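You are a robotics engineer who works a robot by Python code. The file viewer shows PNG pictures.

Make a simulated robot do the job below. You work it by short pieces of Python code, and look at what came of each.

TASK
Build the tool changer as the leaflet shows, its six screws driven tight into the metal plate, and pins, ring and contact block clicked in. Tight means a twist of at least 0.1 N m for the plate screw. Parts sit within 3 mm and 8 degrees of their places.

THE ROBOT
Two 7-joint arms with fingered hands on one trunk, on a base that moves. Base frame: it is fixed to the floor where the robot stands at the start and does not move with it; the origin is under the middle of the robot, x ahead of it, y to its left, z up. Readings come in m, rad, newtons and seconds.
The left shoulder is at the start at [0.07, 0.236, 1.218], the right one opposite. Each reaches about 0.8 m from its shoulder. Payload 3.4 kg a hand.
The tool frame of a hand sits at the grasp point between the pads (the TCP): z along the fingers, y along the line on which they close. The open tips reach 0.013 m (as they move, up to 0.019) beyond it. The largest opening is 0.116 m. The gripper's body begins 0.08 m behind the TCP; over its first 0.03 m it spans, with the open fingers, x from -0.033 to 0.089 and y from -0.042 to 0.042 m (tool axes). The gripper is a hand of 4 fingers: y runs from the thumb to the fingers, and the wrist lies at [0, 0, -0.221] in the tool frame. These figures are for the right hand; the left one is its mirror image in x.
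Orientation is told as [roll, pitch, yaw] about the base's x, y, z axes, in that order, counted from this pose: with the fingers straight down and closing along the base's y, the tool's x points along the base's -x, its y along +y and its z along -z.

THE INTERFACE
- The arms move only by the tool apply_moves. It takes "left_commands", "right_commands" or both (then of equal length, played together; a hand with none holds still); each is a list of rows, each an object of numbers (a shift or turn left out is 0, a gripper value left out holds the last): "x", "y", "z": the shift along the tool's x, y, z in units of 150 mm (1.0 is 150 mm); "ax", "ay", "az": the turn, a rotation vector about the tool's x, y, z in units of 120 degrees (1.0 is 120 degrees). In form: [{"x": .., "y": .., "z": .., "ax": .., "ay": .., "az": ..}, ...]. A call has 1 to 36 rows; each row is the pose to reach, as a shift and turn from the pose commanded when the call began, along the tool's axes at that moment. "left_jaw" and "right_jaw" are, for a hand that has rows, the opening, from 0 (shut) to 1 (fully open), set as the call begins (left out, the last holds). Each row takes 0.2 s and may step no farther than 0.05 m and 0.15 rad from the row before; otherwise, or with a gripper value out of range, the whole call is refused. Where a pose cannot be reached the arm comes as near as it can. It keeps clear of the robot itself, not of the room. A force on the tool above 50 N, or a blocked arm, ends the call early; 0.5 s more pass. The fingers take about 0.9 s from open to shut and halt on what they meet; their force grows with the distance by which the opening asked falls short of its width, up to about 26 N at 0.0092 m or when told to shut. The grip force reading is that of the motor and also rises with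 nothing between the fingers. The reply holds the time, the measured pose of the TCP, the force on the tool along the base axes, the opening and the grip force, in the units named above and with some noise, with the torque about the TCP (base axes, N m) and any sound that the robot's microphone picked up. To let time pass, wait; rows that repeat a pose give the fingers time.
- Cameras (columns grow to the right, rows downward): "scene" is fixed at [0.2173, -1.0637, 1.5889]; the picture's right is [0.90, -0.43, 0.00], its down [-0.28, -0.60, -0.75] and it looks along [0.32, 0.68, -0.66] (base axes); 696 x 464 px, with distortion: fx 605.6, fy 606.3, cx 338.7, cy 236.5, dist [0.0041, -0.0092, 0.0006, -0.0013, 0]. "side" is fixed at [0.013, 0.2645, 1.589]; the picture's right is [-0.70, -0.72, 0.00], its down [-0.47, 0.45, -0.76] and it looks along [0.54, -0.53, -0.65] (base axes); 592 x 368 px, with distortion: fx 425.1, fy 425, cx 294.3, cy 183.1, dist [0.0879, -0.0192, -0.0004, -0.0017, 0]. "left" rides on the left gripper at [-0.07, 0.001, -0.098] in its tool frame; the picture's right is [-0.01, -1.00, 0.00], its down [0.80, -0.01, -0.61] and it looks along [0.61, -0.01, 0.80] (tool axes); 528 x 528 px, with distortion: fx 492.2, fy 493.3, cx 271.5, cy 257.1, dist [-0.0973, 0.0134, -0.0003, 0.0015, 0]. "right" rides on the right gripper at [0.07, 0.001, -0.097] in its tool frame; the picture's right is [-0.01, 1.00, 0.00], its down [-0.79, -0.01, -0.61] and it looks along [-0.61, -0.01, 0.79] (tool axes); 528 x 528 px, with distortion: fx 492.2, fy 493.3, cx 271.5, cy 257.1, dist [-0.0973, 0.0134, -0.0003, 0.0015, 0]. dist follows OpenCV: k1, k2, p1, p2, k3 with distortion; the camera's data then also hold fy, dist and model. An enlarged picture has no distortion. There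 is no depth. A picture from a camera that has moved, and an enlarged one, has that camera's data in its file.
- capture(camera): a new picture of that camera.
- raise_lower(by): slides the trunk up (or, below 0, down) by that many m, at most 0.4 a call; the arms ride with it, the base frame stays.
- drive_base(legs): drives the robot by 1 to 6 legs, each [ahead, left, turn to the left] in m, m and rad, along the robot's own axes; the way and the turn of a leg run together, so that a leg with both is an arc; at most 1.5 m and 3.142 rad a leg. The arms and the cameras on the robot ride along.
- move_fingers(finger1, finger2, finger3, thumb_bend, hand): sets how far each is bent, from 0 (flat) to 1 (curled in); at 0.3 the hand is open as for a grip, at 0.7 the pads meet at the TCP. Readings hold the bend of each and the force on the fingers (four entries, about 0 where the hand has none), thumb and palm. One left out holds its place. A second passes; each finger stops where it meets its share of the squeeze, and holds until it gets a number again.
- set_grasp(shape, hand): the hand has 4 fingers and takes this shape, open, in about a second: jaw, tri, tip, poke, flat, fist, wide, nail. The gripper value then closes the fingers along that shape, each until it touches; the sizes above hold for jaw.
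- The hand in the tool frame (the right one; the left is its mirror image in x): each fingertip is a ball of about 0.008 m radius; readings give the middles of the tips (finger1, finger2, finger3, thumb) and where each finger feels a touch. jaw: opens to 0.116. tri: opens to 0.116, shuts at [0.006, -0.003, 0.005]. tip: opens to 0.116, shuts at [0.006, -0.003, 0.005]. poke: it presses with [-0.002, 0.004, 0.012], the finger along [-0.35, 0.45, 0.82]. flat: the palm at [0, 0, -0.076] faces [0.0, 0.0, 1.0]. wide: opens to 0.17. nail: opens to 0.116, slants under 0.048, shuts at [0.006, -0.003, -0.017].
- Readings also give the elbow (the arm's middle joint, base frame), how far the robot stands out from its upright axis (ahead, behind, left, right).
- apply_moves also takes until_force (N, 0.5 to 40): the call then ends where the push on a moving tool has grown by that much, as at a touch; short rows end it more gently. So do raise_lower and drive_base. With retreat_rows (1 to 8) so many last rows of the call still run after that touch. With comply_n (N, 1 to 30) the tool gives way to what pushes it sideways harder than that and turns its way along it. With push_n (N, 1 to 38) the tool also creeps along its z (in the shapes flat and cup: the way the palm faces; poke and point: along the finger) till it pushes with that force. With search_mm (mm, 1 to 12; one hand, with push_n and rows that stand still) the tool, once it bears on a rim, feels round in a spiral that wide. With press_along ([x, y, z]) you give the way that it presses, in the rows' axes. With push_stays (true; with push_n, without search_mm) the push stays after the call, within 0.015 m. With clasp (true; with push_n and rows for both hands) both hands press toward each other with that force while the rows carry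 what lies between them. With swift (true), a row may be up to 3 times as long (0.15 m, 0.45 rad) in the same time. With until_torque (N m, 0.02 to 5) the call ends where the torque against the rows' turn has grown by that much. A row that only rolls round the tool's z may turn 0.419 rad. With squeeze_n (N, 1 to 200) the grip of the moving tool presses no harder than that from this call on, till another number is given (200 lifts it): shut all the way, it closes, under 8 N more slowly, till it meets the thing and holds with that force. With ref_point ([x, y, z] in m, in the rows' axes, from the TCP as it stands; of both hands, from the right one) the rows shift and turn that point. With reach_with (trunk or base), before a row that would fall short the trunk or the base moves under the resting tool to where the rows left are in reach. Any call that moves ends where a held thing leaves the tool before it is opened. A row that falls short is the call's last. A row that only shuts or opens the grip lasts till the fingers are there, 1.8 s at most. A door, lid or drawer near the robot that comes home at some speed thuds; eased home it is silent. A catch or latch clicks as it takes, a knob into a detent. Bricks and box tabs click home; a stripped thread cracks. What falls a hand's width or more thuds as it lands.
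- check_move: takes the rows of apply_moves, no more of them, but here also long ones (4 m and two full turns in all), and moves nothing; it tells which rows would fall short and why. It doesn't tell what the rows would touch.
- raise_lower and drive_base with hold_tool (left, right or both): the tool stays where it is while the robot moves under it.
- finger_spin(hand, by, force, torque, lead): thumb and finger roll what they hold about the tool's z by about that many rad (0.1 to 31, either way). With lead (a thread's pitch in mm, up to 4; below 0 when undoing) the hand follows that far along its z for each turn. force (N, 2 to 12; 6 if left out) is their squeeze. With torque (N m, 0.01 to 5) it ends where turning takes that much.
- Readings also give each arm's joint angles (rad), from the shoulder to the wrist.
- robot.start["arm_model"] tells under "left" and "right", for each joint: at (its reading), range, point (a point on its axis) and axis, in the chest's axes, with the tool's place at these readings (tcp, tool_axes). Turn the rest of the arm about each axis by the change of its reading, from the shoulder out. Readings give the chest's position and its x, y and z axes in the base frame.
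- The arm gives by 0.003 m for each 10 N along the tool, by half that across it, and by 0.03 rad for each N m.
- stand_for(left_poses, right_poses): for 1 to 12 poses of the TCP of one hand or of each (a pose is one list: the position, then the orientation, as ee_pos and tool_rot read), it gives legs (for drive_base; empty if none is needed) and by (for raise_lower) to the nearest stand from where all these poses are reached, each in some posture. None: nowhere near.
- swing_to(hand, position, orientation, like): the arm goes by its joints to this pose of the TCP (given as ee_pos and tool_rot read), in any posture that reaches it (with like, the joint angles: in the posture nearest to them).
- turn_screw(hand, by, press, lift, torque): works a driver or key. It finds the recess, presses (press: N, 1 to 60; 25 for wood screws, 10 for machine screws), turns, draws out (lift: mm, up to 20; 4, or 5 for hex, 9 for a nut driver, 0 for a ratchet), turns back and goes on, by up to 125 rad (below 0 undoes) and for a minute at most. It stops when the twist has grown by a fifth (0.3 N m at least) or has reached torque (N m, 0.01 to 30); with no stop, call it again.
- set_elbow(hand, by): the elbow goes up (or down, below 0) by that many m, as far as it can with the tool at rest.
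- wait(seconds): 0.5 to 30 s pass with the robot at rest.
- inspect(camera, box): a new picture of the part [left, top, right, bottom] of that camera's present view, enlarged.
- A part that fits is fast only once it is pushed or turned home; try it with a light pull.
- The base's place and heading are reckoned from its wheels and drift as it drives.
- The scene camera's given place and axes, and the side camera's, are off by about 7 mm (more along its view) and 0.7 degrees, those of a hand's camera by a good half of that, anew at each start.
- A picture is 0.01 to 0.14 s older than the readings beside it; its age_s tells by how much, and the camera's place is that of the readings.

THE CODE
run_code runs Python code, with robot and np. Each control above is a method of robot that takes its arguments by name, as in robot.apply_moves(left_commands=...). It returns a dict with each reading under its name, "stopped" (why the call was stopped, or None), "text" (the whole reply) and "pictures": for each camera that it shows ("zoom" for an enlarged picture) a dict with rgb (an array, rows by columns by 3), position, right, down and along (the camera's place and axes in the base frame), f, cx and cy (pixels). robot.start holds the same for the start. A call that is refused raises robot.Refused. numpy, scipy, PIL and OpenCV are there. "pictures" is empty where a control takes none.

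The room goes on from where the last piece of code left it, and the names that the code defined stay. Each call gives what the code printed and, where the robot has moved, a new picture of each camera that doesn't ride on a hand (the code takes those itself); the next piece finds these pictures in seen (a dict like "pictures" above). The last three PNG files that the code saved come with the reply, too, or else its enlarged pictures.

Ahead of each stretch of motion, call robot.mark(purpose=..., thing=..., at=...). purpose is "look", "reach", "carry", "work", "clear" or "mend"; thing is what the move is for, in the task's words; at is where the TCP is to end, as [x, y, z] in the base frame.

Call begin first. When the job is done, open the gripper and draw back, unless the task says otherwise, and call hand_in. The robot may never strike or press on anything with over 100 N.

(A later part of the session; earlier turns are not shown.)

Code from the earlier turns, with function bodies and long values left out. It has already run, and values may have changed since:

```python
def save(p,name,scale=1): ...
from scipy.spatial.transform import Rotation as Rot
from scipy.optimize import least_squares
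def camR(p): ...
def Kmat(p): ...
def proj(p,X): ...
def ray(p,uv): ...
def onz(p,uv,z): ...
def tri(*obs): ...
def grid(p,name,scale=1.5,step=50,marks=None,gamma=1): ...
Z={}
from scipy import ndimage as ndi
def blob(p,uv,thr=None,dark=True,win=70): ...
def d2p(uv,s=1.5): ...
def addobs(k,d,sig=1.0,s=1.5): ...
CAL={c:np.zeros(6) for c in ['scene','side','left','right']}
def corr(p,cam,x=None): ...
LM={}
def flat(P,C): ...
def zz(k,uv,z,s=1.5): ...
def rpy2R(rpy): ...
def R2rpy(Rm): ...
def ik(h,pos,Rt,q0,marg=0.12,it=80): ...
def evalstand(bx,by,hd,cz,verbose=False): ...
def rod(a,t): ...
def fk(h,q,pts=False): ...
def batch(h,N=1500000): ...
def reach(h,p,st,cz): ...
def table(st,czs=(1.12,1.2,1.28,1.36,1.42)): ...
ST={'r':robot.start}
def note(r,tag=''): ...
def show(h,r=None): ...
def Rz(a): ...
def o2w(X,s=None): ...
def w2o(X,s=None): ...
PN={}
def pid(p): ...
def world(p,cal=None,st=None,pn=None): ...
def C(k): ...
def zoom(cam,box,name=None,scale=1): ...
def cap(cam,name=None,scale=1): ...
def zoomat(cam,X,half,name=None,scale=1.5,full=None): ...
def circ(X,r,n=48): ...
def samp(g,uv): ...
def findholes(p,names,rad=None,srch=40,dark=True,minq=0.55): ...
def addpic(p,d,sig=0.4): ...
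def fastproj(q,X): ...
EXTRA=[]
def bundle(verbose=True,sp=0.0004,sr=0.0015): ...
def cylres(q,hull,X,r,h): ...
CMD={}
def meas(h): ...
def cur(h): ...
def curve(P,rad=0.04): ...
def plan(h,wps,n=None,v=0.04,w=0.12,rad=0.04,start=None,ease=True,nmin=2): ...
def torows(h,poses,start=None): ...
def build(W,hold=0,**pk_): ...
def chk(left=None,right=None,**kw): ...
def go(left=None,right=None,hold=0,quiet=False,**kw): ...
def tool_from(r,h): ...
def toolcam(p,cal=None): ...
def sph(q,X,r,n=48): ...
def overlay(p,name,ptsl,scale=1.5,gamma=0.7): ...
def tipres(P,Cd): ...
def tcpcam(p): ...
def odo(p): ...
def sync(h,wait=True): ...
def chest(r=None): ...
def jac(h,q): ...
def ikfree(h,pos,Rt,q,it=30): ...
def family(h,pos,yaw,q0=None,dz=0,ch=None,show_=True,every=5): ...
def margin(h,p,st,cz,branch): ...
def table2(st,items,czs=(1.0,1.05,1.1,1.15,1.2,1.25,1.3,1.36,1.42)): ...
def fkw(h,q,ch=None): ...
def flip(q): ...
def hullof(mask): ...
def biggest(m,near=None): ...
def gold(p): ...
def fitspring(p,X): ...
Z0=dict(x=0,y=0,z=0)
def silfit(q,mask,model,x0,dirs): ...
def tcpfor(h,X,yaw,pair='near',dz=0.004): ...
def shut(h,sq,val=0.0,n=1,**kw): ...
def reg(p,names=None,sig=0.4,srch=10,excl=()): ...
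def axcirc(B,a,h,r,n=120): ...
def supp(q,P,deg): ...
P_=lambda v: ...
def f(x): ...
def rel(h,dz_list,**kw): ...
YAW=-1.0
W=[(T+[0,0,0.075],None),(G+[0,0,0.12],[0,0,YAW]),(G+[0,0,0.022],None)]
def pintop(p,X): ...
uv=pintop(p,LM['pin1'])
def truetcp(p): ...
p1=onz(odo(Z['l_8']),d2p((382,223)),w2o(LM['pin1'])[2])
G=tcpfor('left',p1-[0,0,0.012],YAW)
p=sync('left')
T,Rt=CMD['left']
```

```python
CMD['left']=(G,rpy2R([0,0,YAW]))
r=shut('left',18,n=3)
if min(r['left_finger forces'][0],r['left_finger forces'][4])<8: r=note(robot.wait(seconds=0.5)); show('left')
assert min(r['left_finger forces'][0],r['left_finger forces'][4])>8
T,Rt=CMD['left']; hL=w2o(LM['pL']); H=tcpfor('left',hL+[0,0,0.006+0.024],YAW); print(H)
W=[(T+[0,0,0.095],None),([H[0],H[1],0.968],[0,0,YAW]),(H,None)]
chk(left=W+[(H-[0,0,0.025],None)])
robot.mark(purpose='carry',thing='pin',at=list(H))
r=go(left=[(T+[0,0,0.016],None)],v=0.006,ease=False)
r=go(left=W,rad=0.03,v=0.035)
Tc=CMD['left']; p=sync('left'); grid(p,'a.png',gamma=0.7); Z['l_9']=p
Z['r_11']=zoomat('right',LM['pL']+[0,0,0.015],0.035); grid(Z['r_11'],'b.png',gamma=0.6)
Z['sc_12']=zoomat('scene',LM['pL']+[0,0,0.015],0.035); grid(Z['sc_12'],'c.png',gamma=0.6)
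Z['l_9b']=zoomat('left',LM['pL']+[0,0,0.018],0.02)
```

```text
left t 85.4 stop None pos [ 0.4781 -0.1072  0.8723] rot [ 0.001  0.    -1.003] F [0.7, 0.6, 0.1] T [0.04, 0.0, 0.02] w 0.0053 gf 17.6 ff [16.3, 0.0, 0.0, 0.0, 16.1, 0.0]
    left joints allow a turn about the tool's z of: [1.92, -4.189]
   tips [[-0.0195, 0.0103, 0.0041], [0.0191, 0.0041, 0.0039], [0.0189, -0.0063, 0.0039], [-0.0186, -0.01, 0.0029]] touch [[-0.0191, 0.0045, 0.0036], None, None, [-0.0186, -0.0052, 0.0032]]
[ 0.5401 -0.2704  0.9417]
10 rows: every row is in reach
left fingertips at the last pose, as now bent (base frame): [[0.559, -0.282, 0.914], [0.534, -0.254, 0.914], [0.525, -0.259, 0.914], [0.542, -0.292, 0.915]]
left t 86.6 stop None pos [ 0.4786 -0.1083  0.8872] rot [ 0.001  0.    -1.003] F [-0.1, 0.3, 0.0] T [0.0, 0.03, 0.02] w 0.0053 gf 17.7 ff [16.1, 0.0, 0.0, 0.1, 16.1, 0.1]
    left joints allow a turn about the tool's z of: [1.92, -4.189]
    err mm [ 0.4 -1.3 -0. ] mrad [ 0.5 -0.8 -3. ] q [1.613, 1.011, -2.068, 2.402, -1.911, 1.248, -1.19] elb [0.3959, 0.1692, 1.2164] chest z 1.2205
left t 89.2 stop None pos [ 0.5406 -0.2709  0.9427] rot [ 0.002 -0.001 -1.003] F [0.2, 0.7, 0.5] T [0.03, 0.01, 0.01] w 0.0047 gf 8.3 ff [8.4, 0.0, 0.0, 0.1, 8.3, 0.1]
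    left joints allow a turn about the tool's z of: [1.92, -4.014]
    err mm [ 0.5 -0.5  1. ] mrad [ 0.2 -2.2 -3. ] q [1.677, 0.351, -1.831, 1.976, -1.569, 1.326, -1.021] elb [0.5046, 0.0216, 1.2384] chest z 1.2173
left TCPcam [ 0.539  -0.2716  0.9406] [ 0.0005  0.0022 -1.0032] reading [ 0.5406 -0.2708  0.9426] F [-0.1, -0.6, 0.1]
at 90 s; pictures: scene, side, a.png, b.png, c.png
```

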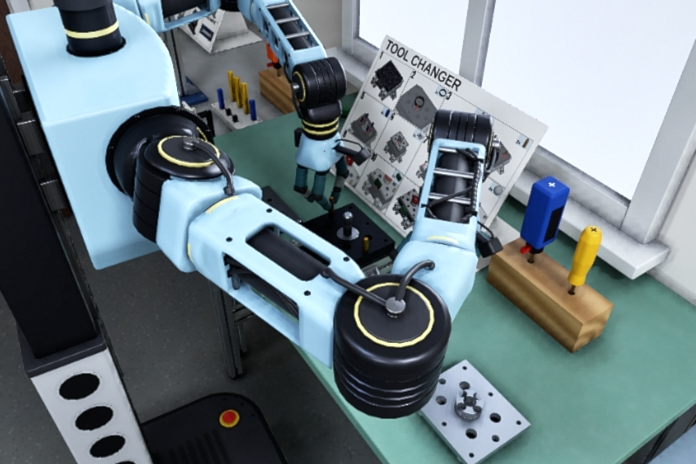

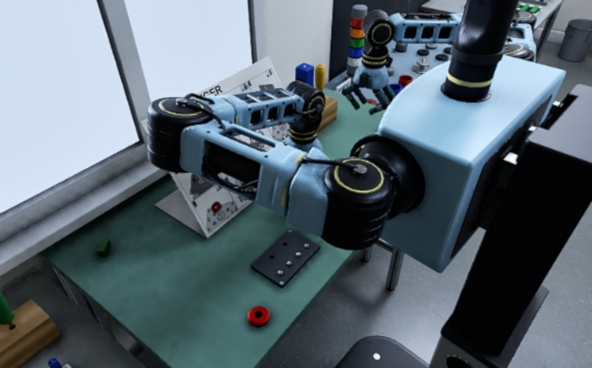

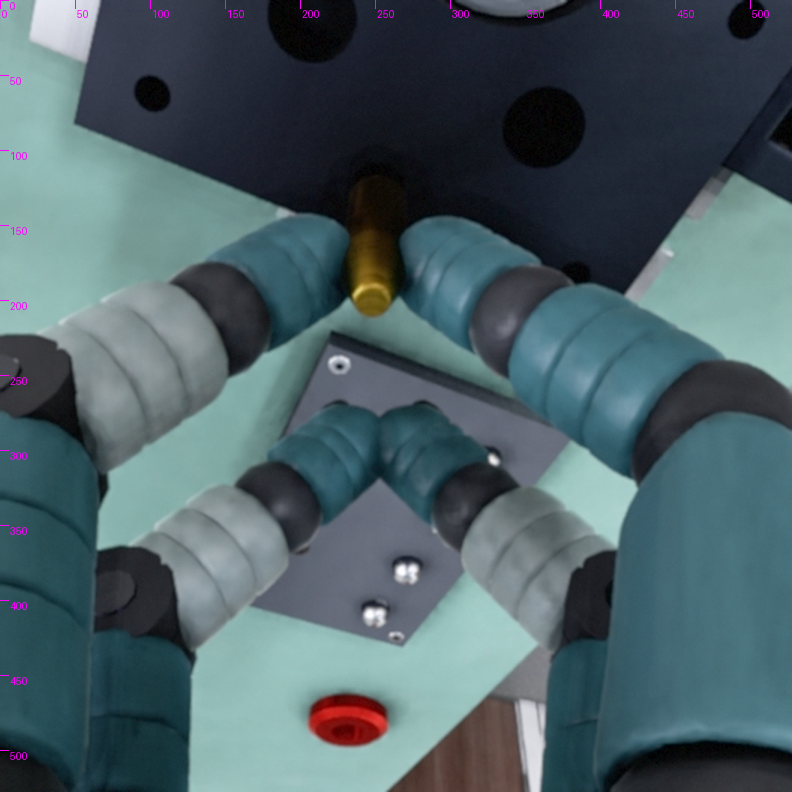

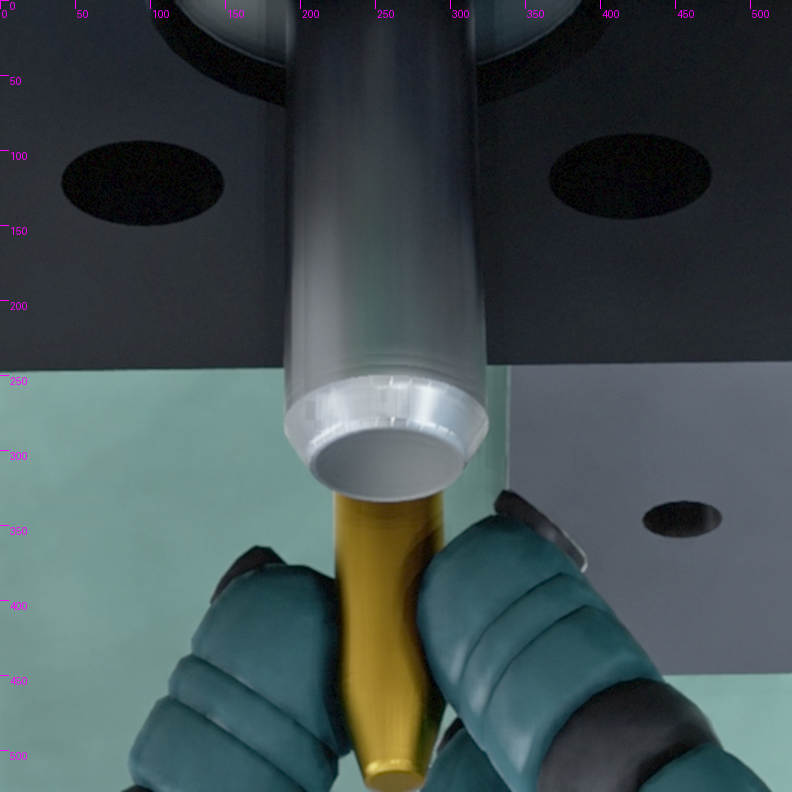

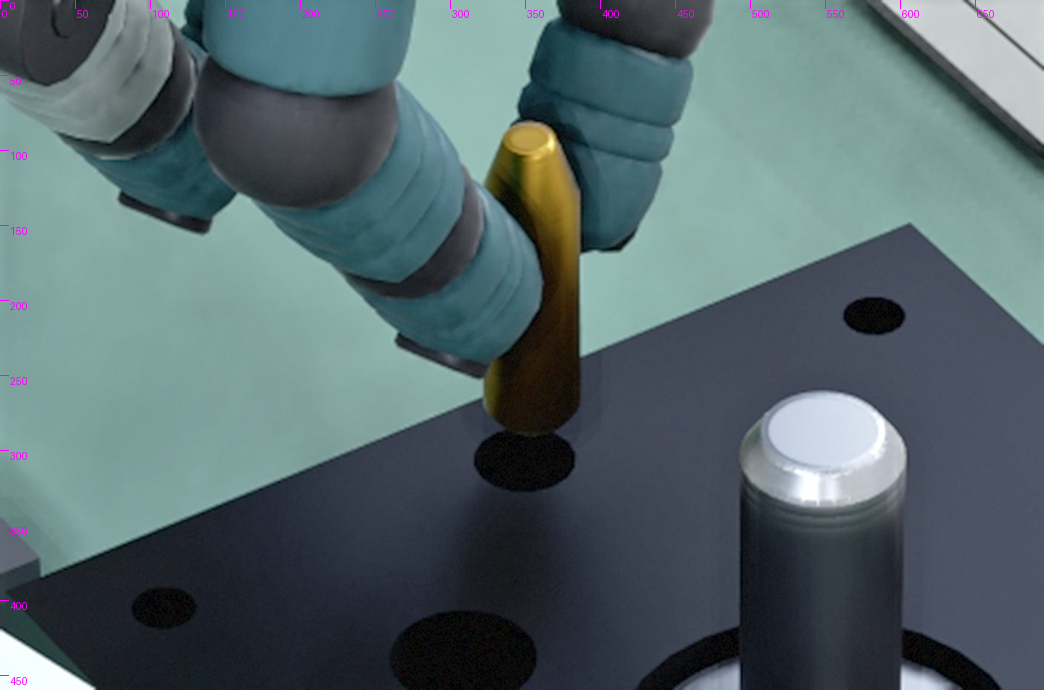

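```python
addobs('l_9',dict(qBR=(339,365)),sig=0.7)
reg(Z['l_9'],excl=['pL']); reg(Z['r_11'],excl=['pL']); reg(Z['sc_12']); bundle(False,sp=0.0006); hL=w2o(LM['pL'])
ql,qr,qs=odo(Z['l_9']),odo(Z['r_11']),odo(Z['sc_12'])
def f(x):
    B=x[:3]; Tp=x[3:6]; a=Tp-B; D=axcirc(B,a,0,0.005)
    return np.array(list(2*(proj(ql,Tp)[0]-d2p((372,298))))+list(0.5*(proj(qr,Tp)[0]-d2p((395,776))))+list(proj(qs,Tp)[0]-d2p((529,139)))+[-supp(ql,D,270)-P_(174),supp(qs,D,90)-P_(435),-supp(qs,D,180)-P_(484),supp(qs,D,0)-P_(581),(np.linalg.norm(a)-0.034)*1000])
s=least_squares(f,[*hL[:2],0.917,*hL[:2],0.953],x_scale=1e-3); print(s.x,s.fun.round(1),'hole',hL,'len',np.linalg.norm(s.x[3:6]-s.x[:3])); pin=s.x
CMD['left']=truetcp(Z['l_9']); print(CMD['left'][0])
overlay(Z['l_9b'],'a.png',[proj(odo(Z['l_9b']),circ(hL,0.0052)),proj(odo(Z['l_9b']),axcirc(pin[:3],pin[3:6]-pin[:3],0,0.005,48))],gamma=0.5)
```

```text
left ['sBL', 'bFL']
right ['bBL', 'bFL']
scene ['sBL', 'pL', 'sFL']
[ 0.551  -0.2872  0.9153  0.5506 -0.288   0.9496] [-0.1  0.5 -0.4  0.8  0.4  1.1 -0.2 -0.1 -0.5  0.4  0.3] hole [ 0.5502 -0.2864  0.9077] len 0.034293286974308945
[ 0.5399 -0.2707  0.941 ]
at 90 s; pictures: a.png
```

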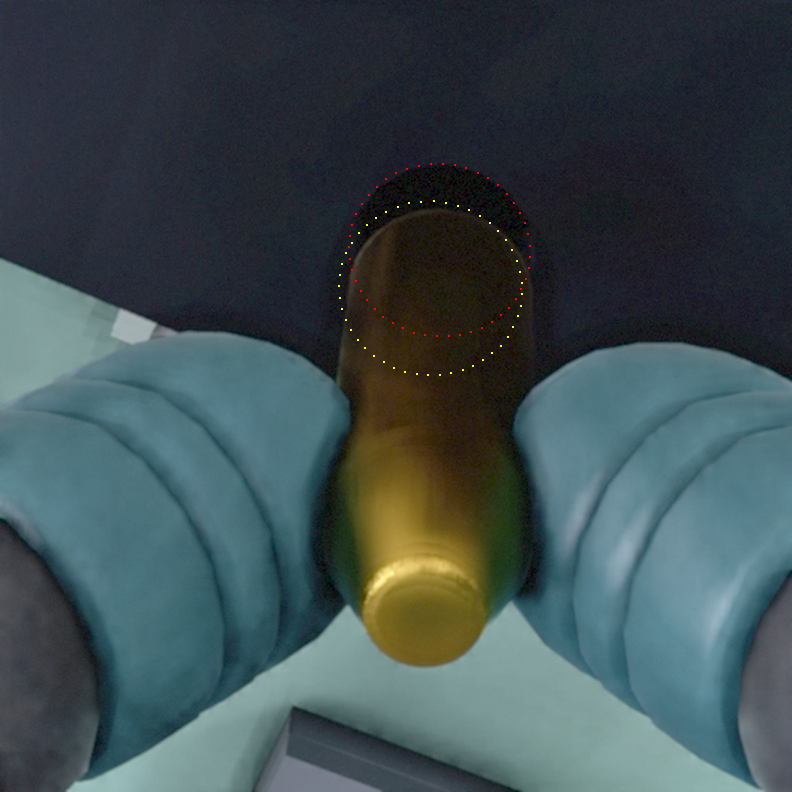

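```python
T,Rt=CMD['left']; off=np.array([0.5505,-0.2871,0.9153])-T
A=np.array([hL[0],hL[1],0.911])-off; B=np.array([hL[0],hL[1],0.898])-off
robot.mark(purpose='carry',thing='pin',at=list(B))
r=go(left=[(A,None),(B,None)],v=0.003,rad=0.002,ease=False,until_force=4)
p=sync('left',False); print('bottom at',CMD['left'][0]+off,'hole',hL); print(ST['r'].get('left_touch'))
Z['sc_13']=zoomat('scene',LM['pL']+[0,0,0.015],0.035); grid(Z['sc_13'],'a.png',gamma=0.6)
```

```text
left t 91.6 stop stopped in row 6 (left hand): the force on the tool changed by as much as was asked; the commanded pose now lies on the row's line, as far along as the tool got pos [ 0.5408 -0.2696  0.9301] rot [ 0.002 -0.002 -1.002] F [-1.1, 1.9, -0.7] T [0.01, 0.03, 0.0] w 0.0044 gf 11.7 ff [10.2, 0.0, 0.1, 0.1, 10.9, 0.1]
    left joints allow a turn about the tool's z of: [1.92, -4.014] | stopped in row 6 (left hand): the force on the tool changed by as much as was asked; the commanded pose now lies on the row's line, as far along as the tool got
    err mm [1.1 0.5 6.4] mrad [-3.7 -3.1  1.3] q [1.656, 0.344, -1.848, 1.963, -1.595, 1.311, -1.021] elb [0.5039, 0.0225, 1.2322] chest z 1.2172
left TCPcam [ 0.5406 -0.2729  0.9289] [-0.001   0.0018 -1.004 ] reading [ 0.5408 -0.2696  0.9301] F [-1.1, 1.9, -0.7]
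bottom at [ 0.5512 -0.2892  0.9032] hole [ 0.5502 -0.2864  0.9077]
[[-0.0191, 0.0038, 0.0032], None, None, [-0.0188, -0.0062, 0.0041]]
at 92 s; pictures: scene, side, a.png
```

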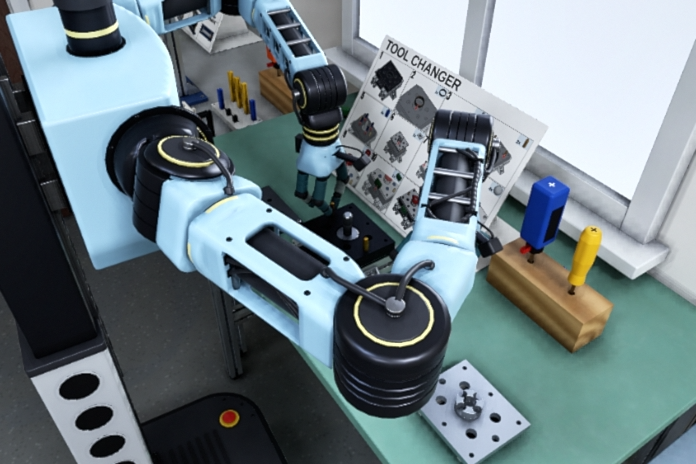

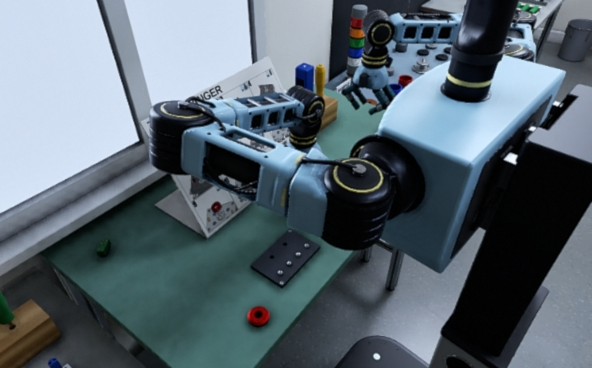

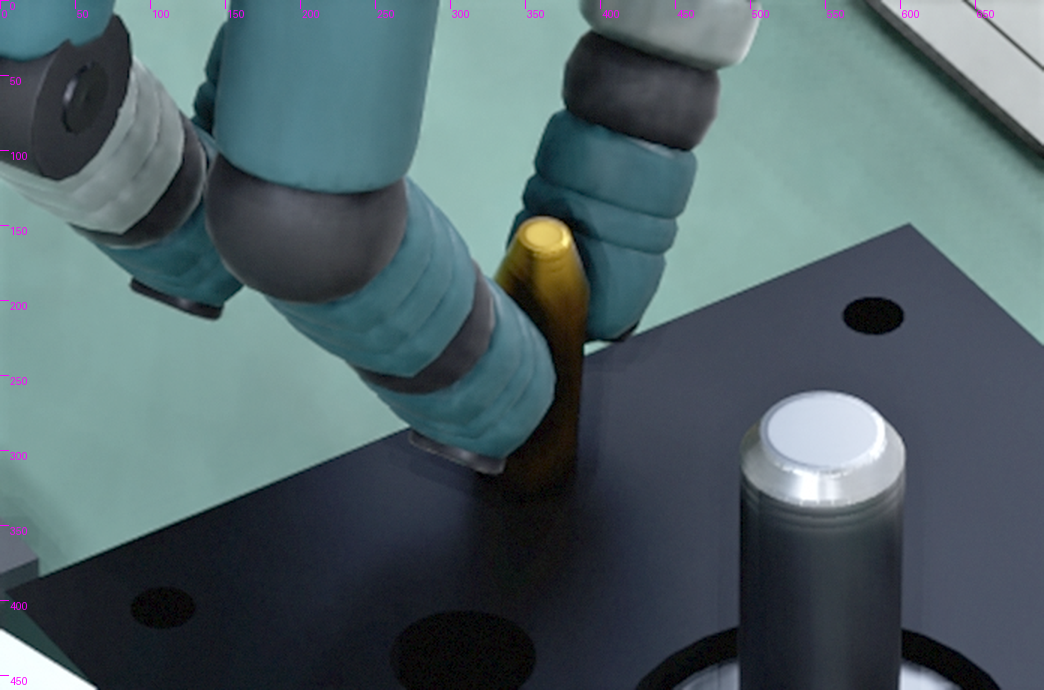

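```python
def shiftrows(h,dxy,n,nhold,Rt=None):
    Rt=cur(h)[1] if Rt is None else Rt; d=Rt.T@np.array([dxy[0],dxy[1],0])/0.15
    return [dict(x=float(d[0]*min(1,(i+1)/n)),y=float(d[1]*min(1,(i+1)/n))) for i in range(n+nhold)]
robot.mark(purpose='work',thing='pin',at=list(CMD['left'][0]-[0,0,0.008]))
r=note(robot.apply_moves(left_commands=shiftrows('left',[-0.0012,0.0016],1,11),push_n=25,squeeze_n=200,left_jaw=0),'push'); show('left'); print(r.get('left_touch'))
p=sync('left',False); print('bottom at',CMD['left'][0]+off,'hole',hL)
Z['sc_13']=zoomat('scene',LM['pL']+[0,0,0.015],0.035); grid(Z['sc_13'],'a.png',gamma=0.6)
```

```text
left t 94.2 stop None pos [ 0.5402 -0.2694  0.9196] rot [ 0.005 -0.019 -1.004] F [-2.5, 3.2, 24.6] T [-0.36, -0.24, 0.0] w 0.0065 gf 26.3 ff [35.7, 0.0, 0.0, 0.0, 33.4, 0.0]
    left joints allow a turn about the tool's z of: [1.92, -4.014] | heard: snap
[[-0.0184, 0.0056, 0.0045], None, None, [-0.019, -0.0062, 0.0041]]
left TCPcam [ 0.5396 -0.2703  0.9193] [ 0.0056 -0.0171 -1.0022] reading [ 0.5402 -0.2694  0.9196] F [-2.5, 3.2, 24.6]
bottom at [ 0.5502 -0.2866  0.8936] hole [ 0.5502 -0.2864  0.9077]
at 94 s; pictures: scene, side, a.png
```

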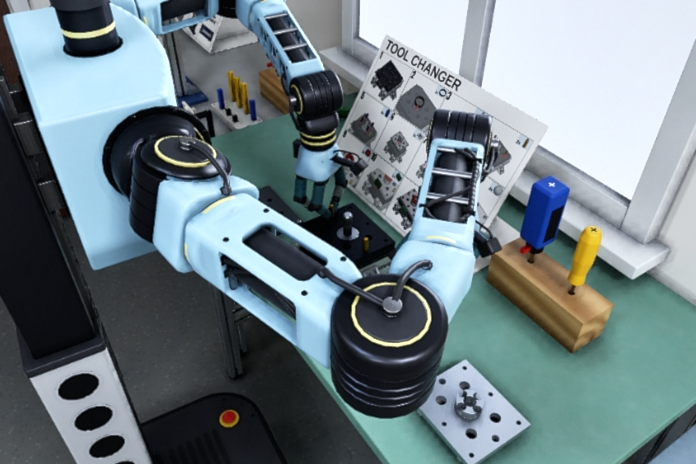

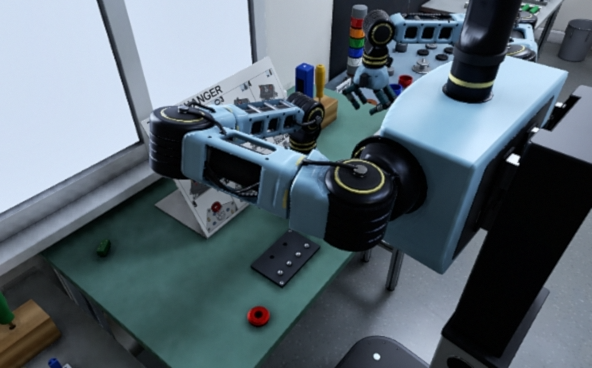

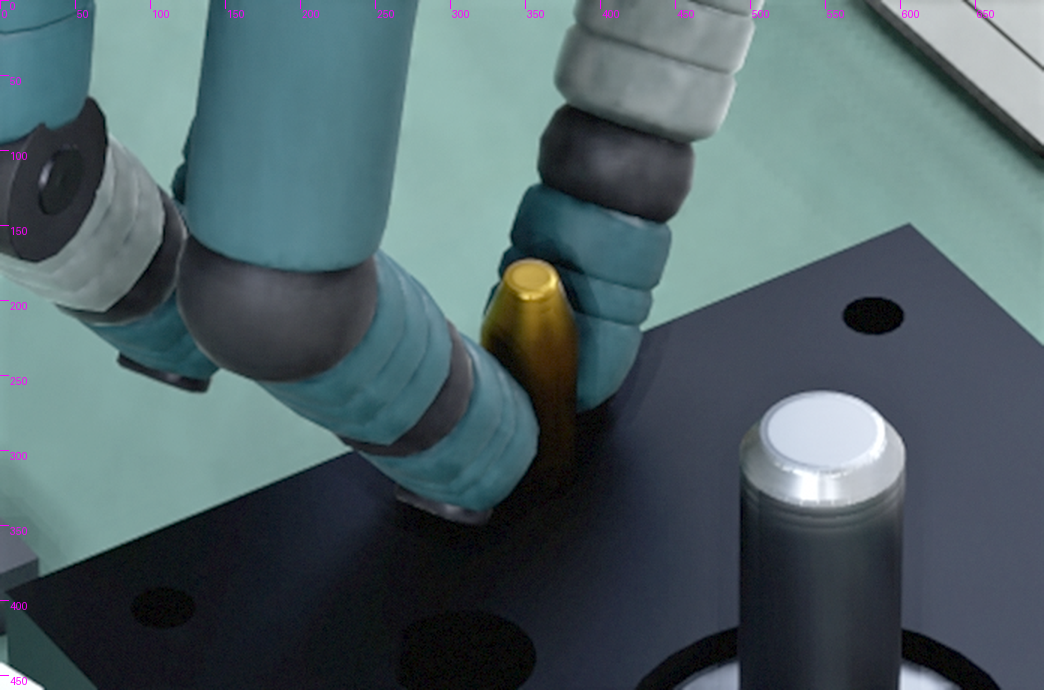

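```python
r=rel('left',[-0.004,-0.008,-0.011,-0.0135,-0.0135,-0.0135]); p=sync('left',False)
Z['sc_13']=zoomat('scene',LM['pL']+[0,0,0.015],0.035); grid(Z['sc_13'],'a.png',gamma=0.6)
```

```text
left t 95.7 stop None pos [ 0.5402 -0.269   0.9225] rot [ 0.002  0.003 -1.002] F [-1.0, 0.5, -5.0] T [0.06, 0.05, 0.03] w 0.0058 gf 25.8 ff [22.4, 0.0, 0.0, 0.0, 22.3, 0.1]
    left joints allow a turn about the tool's z of: [1.92, -4.014]
left TCPcam [ 0.5378 -0.2689  0.9202] [ 0.0006  0.0053 -1.0042] reading [ 0.5402 -0.269   0.9225] F [-1.0, 0.5, -5.0]
at 96 s; pictures: scene, side, a.png
```

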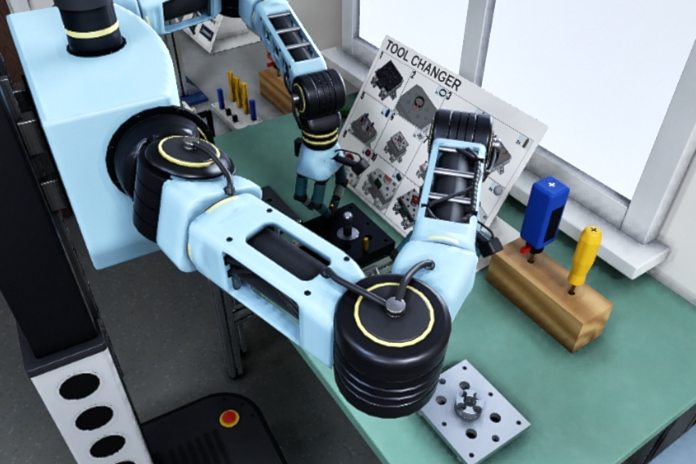

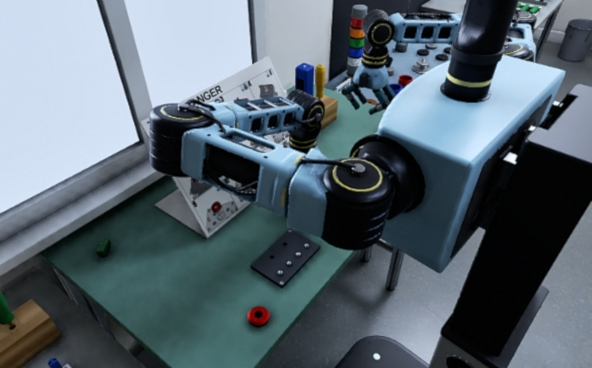

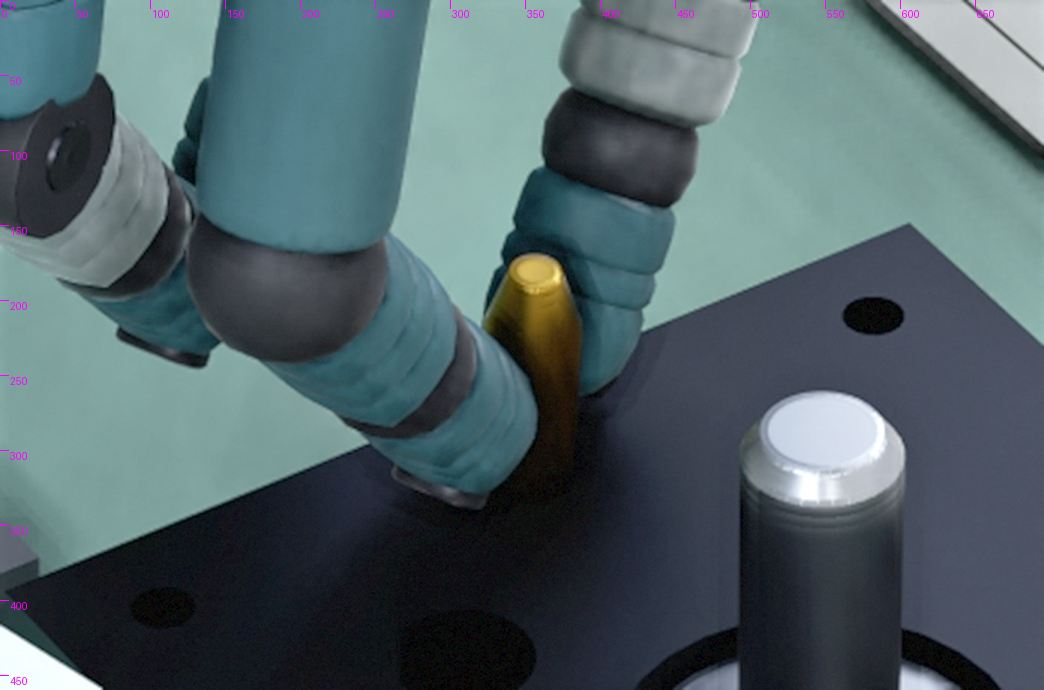

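```python
CMD['left']=(np.array([0.5395,-0.2697,0.9225]),rpy2R([0,0,-1.0])); T,Rt=CMD['left']
robot.mark(purpose='clear',thing='pin',at=list(T+[0,0,0.05]))
r=note(robot.apply_moves(left_commands=[Z0],left_jaw=0.22),'open'); show('left')
u=w2o(LM['u3']); print(u); YAW=0.14
G=tcpfor('left',u-[0,0,0.0055],YAW)
W=[(T+[0,0,0.055],None),(G+[0,0,0.10],[0,0,YAW]),(G+[0,0,0.022],None)]
chk(left=W+[(G,None)],w=0.135)
robot.mark(purpose='reach',thing='bushing',at=list(G))
r=go(left=W,w=0.135,rad=0.03)
Tc=CMD['left']; p=sync('left'); grid(p,'a.png',gamma=0.8); Z['l_10']=p
Z['sc_14']=zoomat('scene',LM['c']+[0,0,0.02],0.06); grid(Z['sc_14'],'b.png',gamma=0.7)
```

```text
left t 98.0 stop None pos [ 0.5402 -0.2688  0.9224] rot [ 0.004  0.    -1.003] F [-0.7, 0.3, 0.3] T [-0.01, -0.02, 0.04] w 0.0255 gf 0.0 ff [0.0, 0.1, 0.0, 0.1, 0.0, 0.0]
    left joints allow a turn about the tool's z of: [1.92, -4.014]
[ 0.4381 -0.3834  0.8623]
15 rows: every row is in reach
left fingertips at the last pose, as now bent (base frame): [[0.436, -0.364, 0.857], [0.398, -0.368, 0.858], [0.404, -0.41, 0.858], [0.441, -0.404, 0.857]]
left t 101.3 stop None pos [ 0.4213 -0.3876  0.8834] rot [ 0.    -0.007  0.141] F [0.3, 0.9, -0.3] T [0.01, 0.03, -0.03] w 0.025 gf 0.0 ff [0.0, 0.0, 0.0, 0.0, 0.1, 0.0]
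    left joints allow a turn about the tool's z of: [3.491, -2.443]
    err mm [ 2.  -1.5  0.6] mrad [ 1.  -6.9  1. ] q [1.609, -0.168, -1.932, 1.89, -1.662, 1.213, 0.578] elb [0.5127, -0.1154, 1.2182] chest z 1.2158
left TCPcam [ 0.4199 -0.3881  0.8837] [-0.0014 -0.0031  0.1382] reading [ 0.4212 -0.3876  0.8835] F [-0.5, -0.6, 0.3]
at 102 s; pictures: scene, side, a.png, b.png
```

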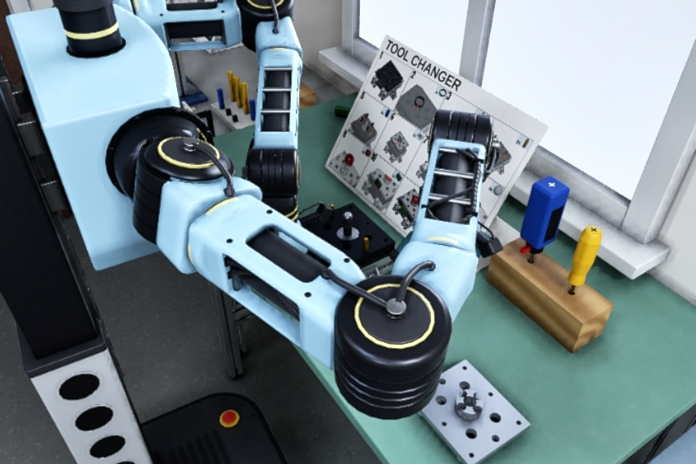

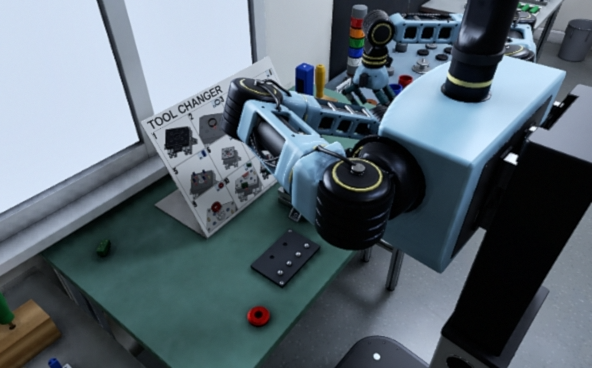

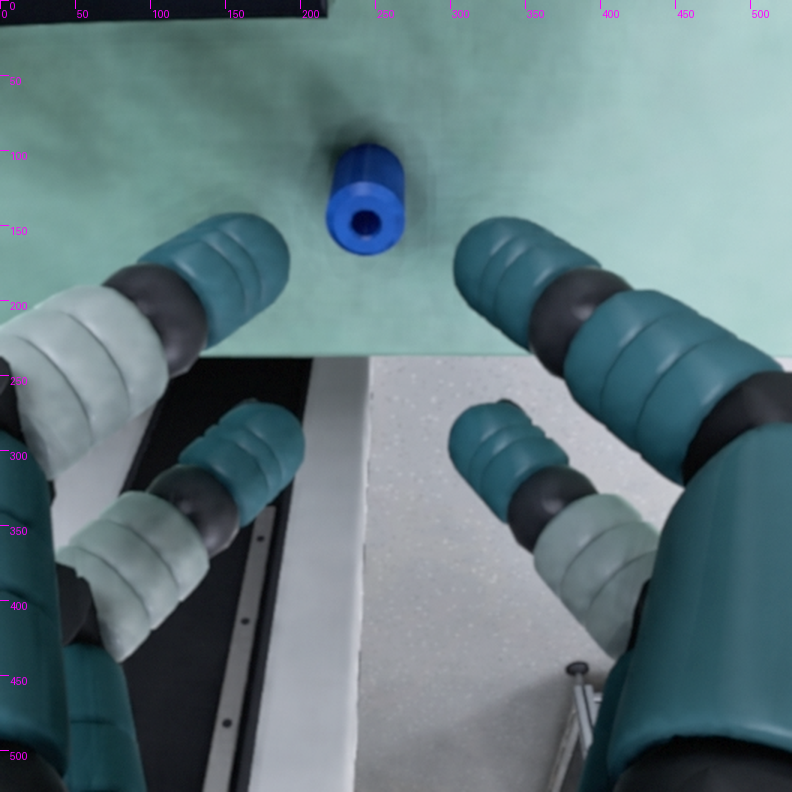

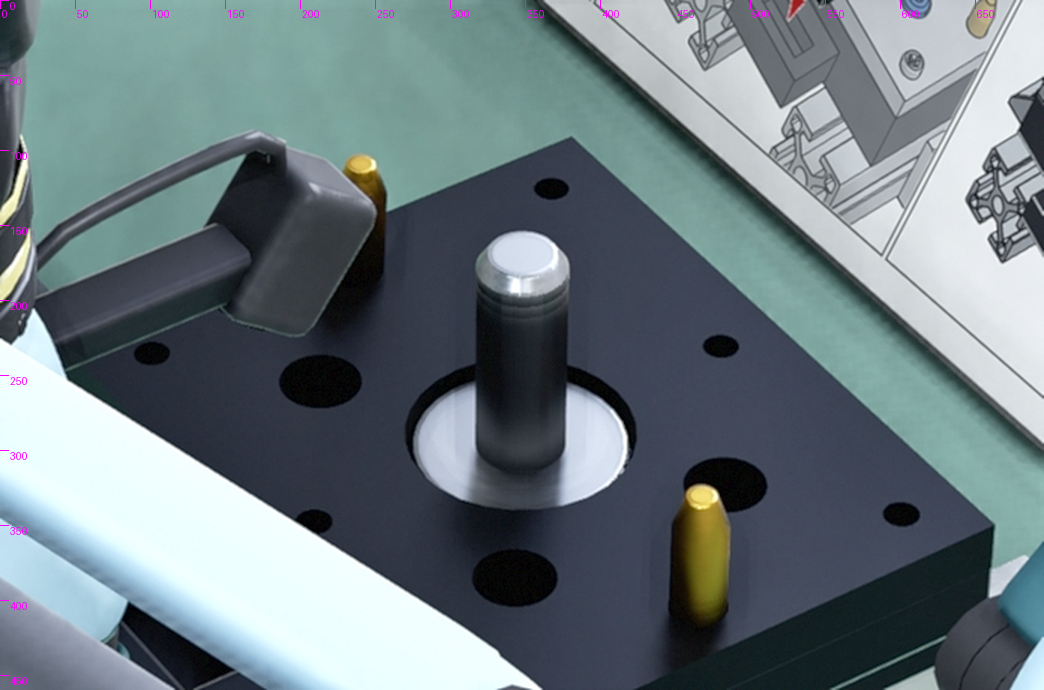

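```python
def heightover(p,uv,X):
    q=odo(p); s=least_squares(lambda z:proj(q,[X[0],X[1],z[0]])[0]-uv,[X[2]],x_scale=1e-3); return round(s.x[0]-w2o(LM['c'])[2],4),s.fun.round(1)
print('pins',heightover(Z['sc_14'],d2p((360,163)),w2o(LM['pL'])),heightover(Z['sc_14'],d2p((701,495)),w2o(LM['pR'])),'rod',heightover(Z['sc_14'],d2p((523,254)),w2o(LM['c'])))
def blue(p): a=p['rgb'].astype(float); return (a[...,2]>1.45*a[...,1]+4)&(a[...,2]>1.8*a[...,0])
BR=0.0069; BL=0.0226
def bushpts(Tp,a=(0,0,1),r=None,ch=0.0014):
    r=r or BR
    return np.concatenate([axcirc(Tp,a,0,r-ch),axcirc(Tp,a,-ch,r),axcirc(Tp,a,-BL+ch,r),axcirc(Tp,a,-BL,r-ch)])
def bushmask(p,Xo):
    c=proj(odo(p),np.array(Xo)-[0,0,0.01])[0]; return ndi.binary_fill_holes(biggest(blue(p),near=c))
pz=zoomat('left',LM['u3']-[0,0,0.01],0.018); m=bushmask(pz,u)
x,e=silfit(odo(pz),m,lambda x:bushpts([x[0],x[1],u[2]],r=x[2]),[u[0],u[1],0.007],np.arange(0,360,15)); print(x,e); BR=x[2]
overlay(pz,'a.png',[proj(odo(pz),bushpts([x[0],x[1],u[2]])[::3])])
ub=np.array([x[0],x[1],u[2]]); G=tcpfor('left',ub-[0,0,0.0055],YAW); print(G,CMD['left'][0])
r=go(left=[(G,[0,0,YAW])],v=0.012); Tc=CMD['left']
p=sync('left'); grid(p,'b.png'); m=bushmask(p,ub); x,e=silfit(odo(p),m,lambda x:bushpts([x[0],x[1],u[2]]),[u[0],u[1]],np.arange(0,360,15)); T,Rt=CMD['left']; print('in tool',Rt.T@(np.r_[x,u[2]]-T),e); CMD['left']=Tc
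```

```text
pins (np.float64(0.0245), array([-4.2,  0. ])) (np.float64(0.0251), array([0.6, 0. ])) rod (np.float64(0.0403), array([-0.1, -0. ]))
[ 0.437  -0.3837  0.0071] 0.8962819499639068
[ 0.4182 -0.3864  0.8608] [ 0.4199 -0.3881  0.8837]
left t 102.9 stop None pos [ 0.4194 -0.3851  0.861 ] rot [-0.002 -0.007  0.141] F [0.7, 0.3, -0.6] T [0.02, 0.01, 0.0] w 0.025 gf 0.1 ff [0.1, 0.1, 0.0, 0.0, 0.0, 0.0]
    left joints allow a turn about the tool's z of: [3.491, -2.443]
    err mm [1.2 1.3 0.2] mrad [-1.  -7.2  1. ] q [1.571, -0.182, -1.988, 1.871, -1.709, 1.175, 0.59] elb [0.5114, -0.1204, 1.2014] chest z 1.2158
left TCPcam [ 0.4175 -0.3857  0.8605] [-0.0033 -0.0041  0.1375] reading [ 0.4193 -0.3852  0.8609] F [-0.2, 0.5, 0.0]
in tool [-0.0198 -0.0004 -0.0017] 0.6323439053507798
at 103 s; pictures: scene, side, a.png, b.png
```

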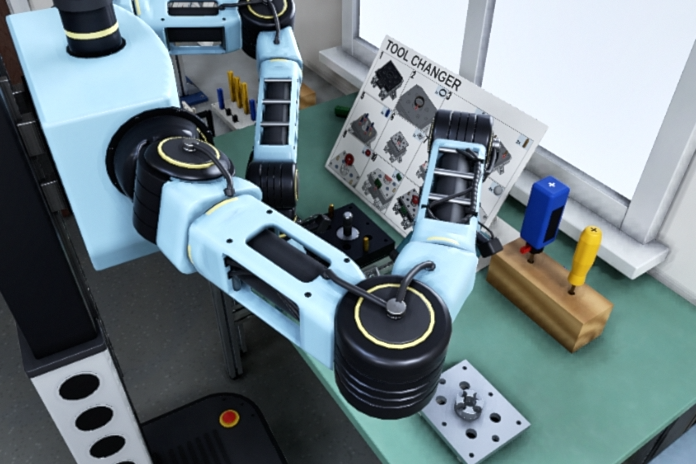

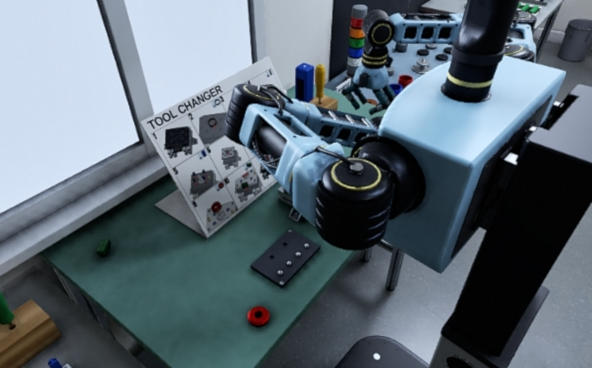

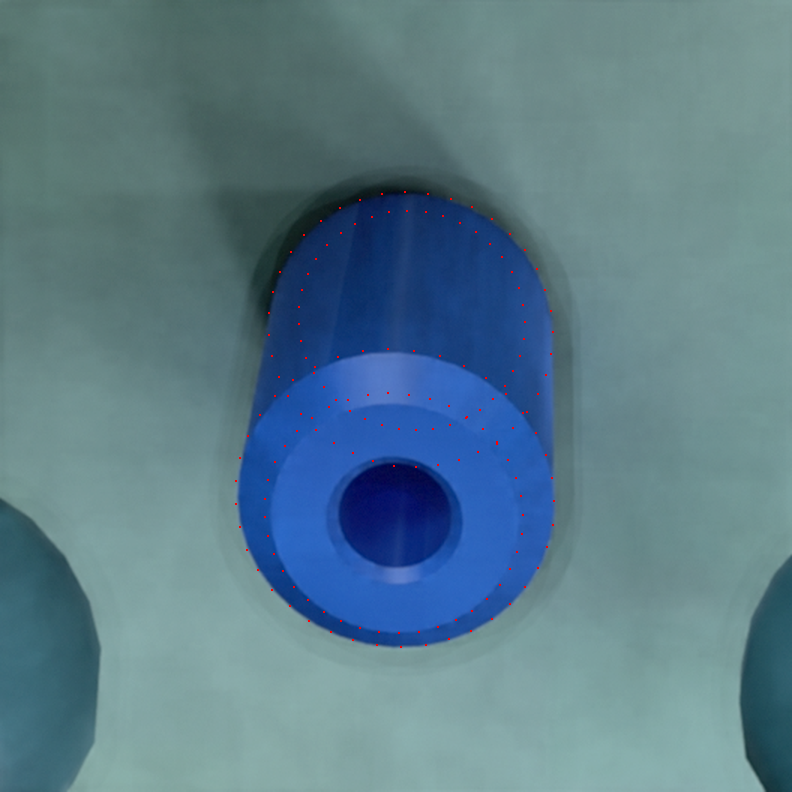

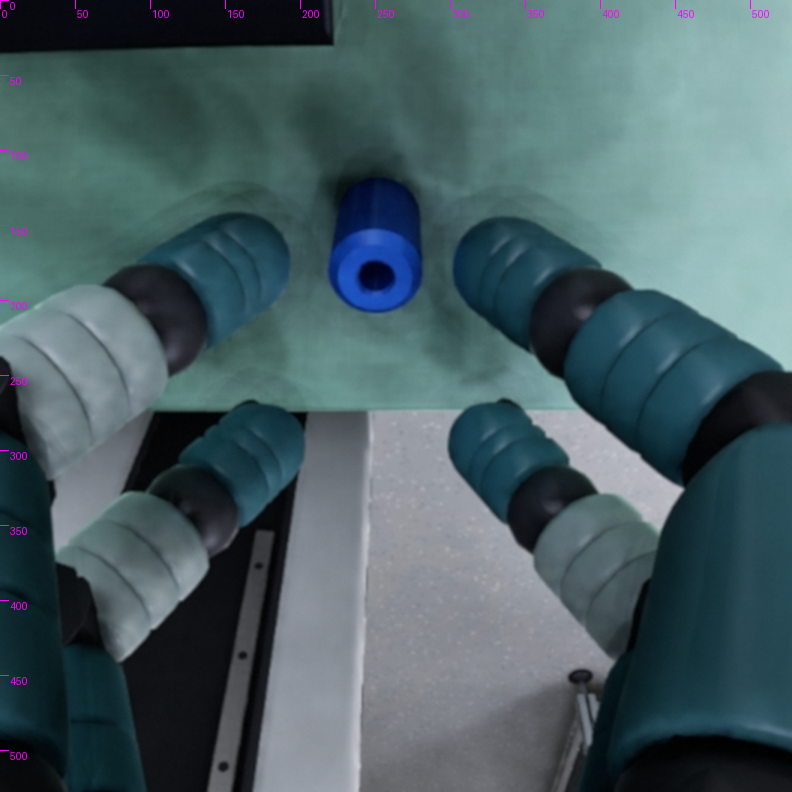

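```python
def grip(h,sq,pair=(0,4),need=None):
    need=need or 0.5*sq; r=shut(h,sq,n=3)
    for i in range(3):
        if min(r[h+'_finger forces'][j] for j in pair)>=need: return r
        r=note(robot.wait(seconds=0.5)); show(h)
    raise RuntimeError('no grip')
r=grip('left',8)
T,Rt=CMD['left']; hh=w2o(LM['bFL']); H=tcpfor('left',hh+[0,0,0.006+0.017],YAW); print(H)
W=[(T+[0,0,0.105],None),([H[0],H[1],0.966],[0,0,YAW]),(H,None)]
chk(left=W+[(H-[0,0,0.02],None)])
robot.mark(purpose='carry',thing='bushing',at=list(H))
r=go(left=W,rad=0.025,v=0.03)
p=sync('left'); grid(p,'a.png',gamma=0.7); Z['l_11']=p
Z['r_12']=zoomat('right',LM['bFL']+[0,0,0.015],0.035); grid(Z['r_12'],'b.png',gamma=0.6)
Z['sc_15']=zoomat('scene',LM['bFL']+[0,0,0.015],0.035); grid(Z['sc_15'],'c.png',gamma=0.6)
Z['l_11b']=zoomat('left',LM['bFL']+[0,0,0.014],0.02)
```

```text
left t 105.1 stop None pos [ 0.4193 -0.3852  0.8609] rot [-0.002 -0.007  0.141] F [-0.6, 0.5, 0.5] T [0.01, 0.01, 0.01] w 0.0057 gf 8.0 ff [7.7, 0.0, 0.0, 0.1, 7.7, 0.0]
    left joints allow a turn about the tool's z of: [3.491, -2.443]
   tips [[-0.0189, 0.0113, 0.0054], [0.0183, 0.0058, 0.0036], [0.0189, -0.0048, 0.0038], [-0.0181, -0.0132, 0.0052]] touch [[-0.0181, 0.0052, 0.005], None, None, [-0.0191, -0.0066, 0.0053]]
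[ 0.5129 -0.3151  0.9347]
9 rows: every row is in reach
left fingertips at the last pose, as now bent (base frame): [[0.53, -0.299, 0.91], [0.493, -0.31, 0.911], [0.495, -0.321, 0.911], [0.532, -0.323, 0.91]]
left t 107.6 stop None pos [ 0.5118 -0.3119  0.9346] rot [ 0.    -0.001  0.148] F [-0.3, -0.1, 0.0] T [0.01, 0.01, 0.03] w 0.0054 gf 8.4 ff [8.0, 0.0, 0.1, 0.1, 8.0, 0.0]
    left joints allow a turn about the tool's z of: [3.142, -3.142]
    err mm [-1.1  3.2 -0.1] mrad [ 0.1 -1.   8. ] q [1.677, 0.201, -1.841, 1.957, -1.567, 1.3, 0.258] elb [0.5106, -0.0164, 1.2385] chest z 1.2158
left TCPcam [ 0.511  -0.3128  0.9337] [-0.0015  0.0009  0.1455] reading [ 0.5116 -0.312   0.9345] F [0.0, -0.2, 1.0]
at 108 s; pictures: scene, side, a.png, b.png, c.png
```

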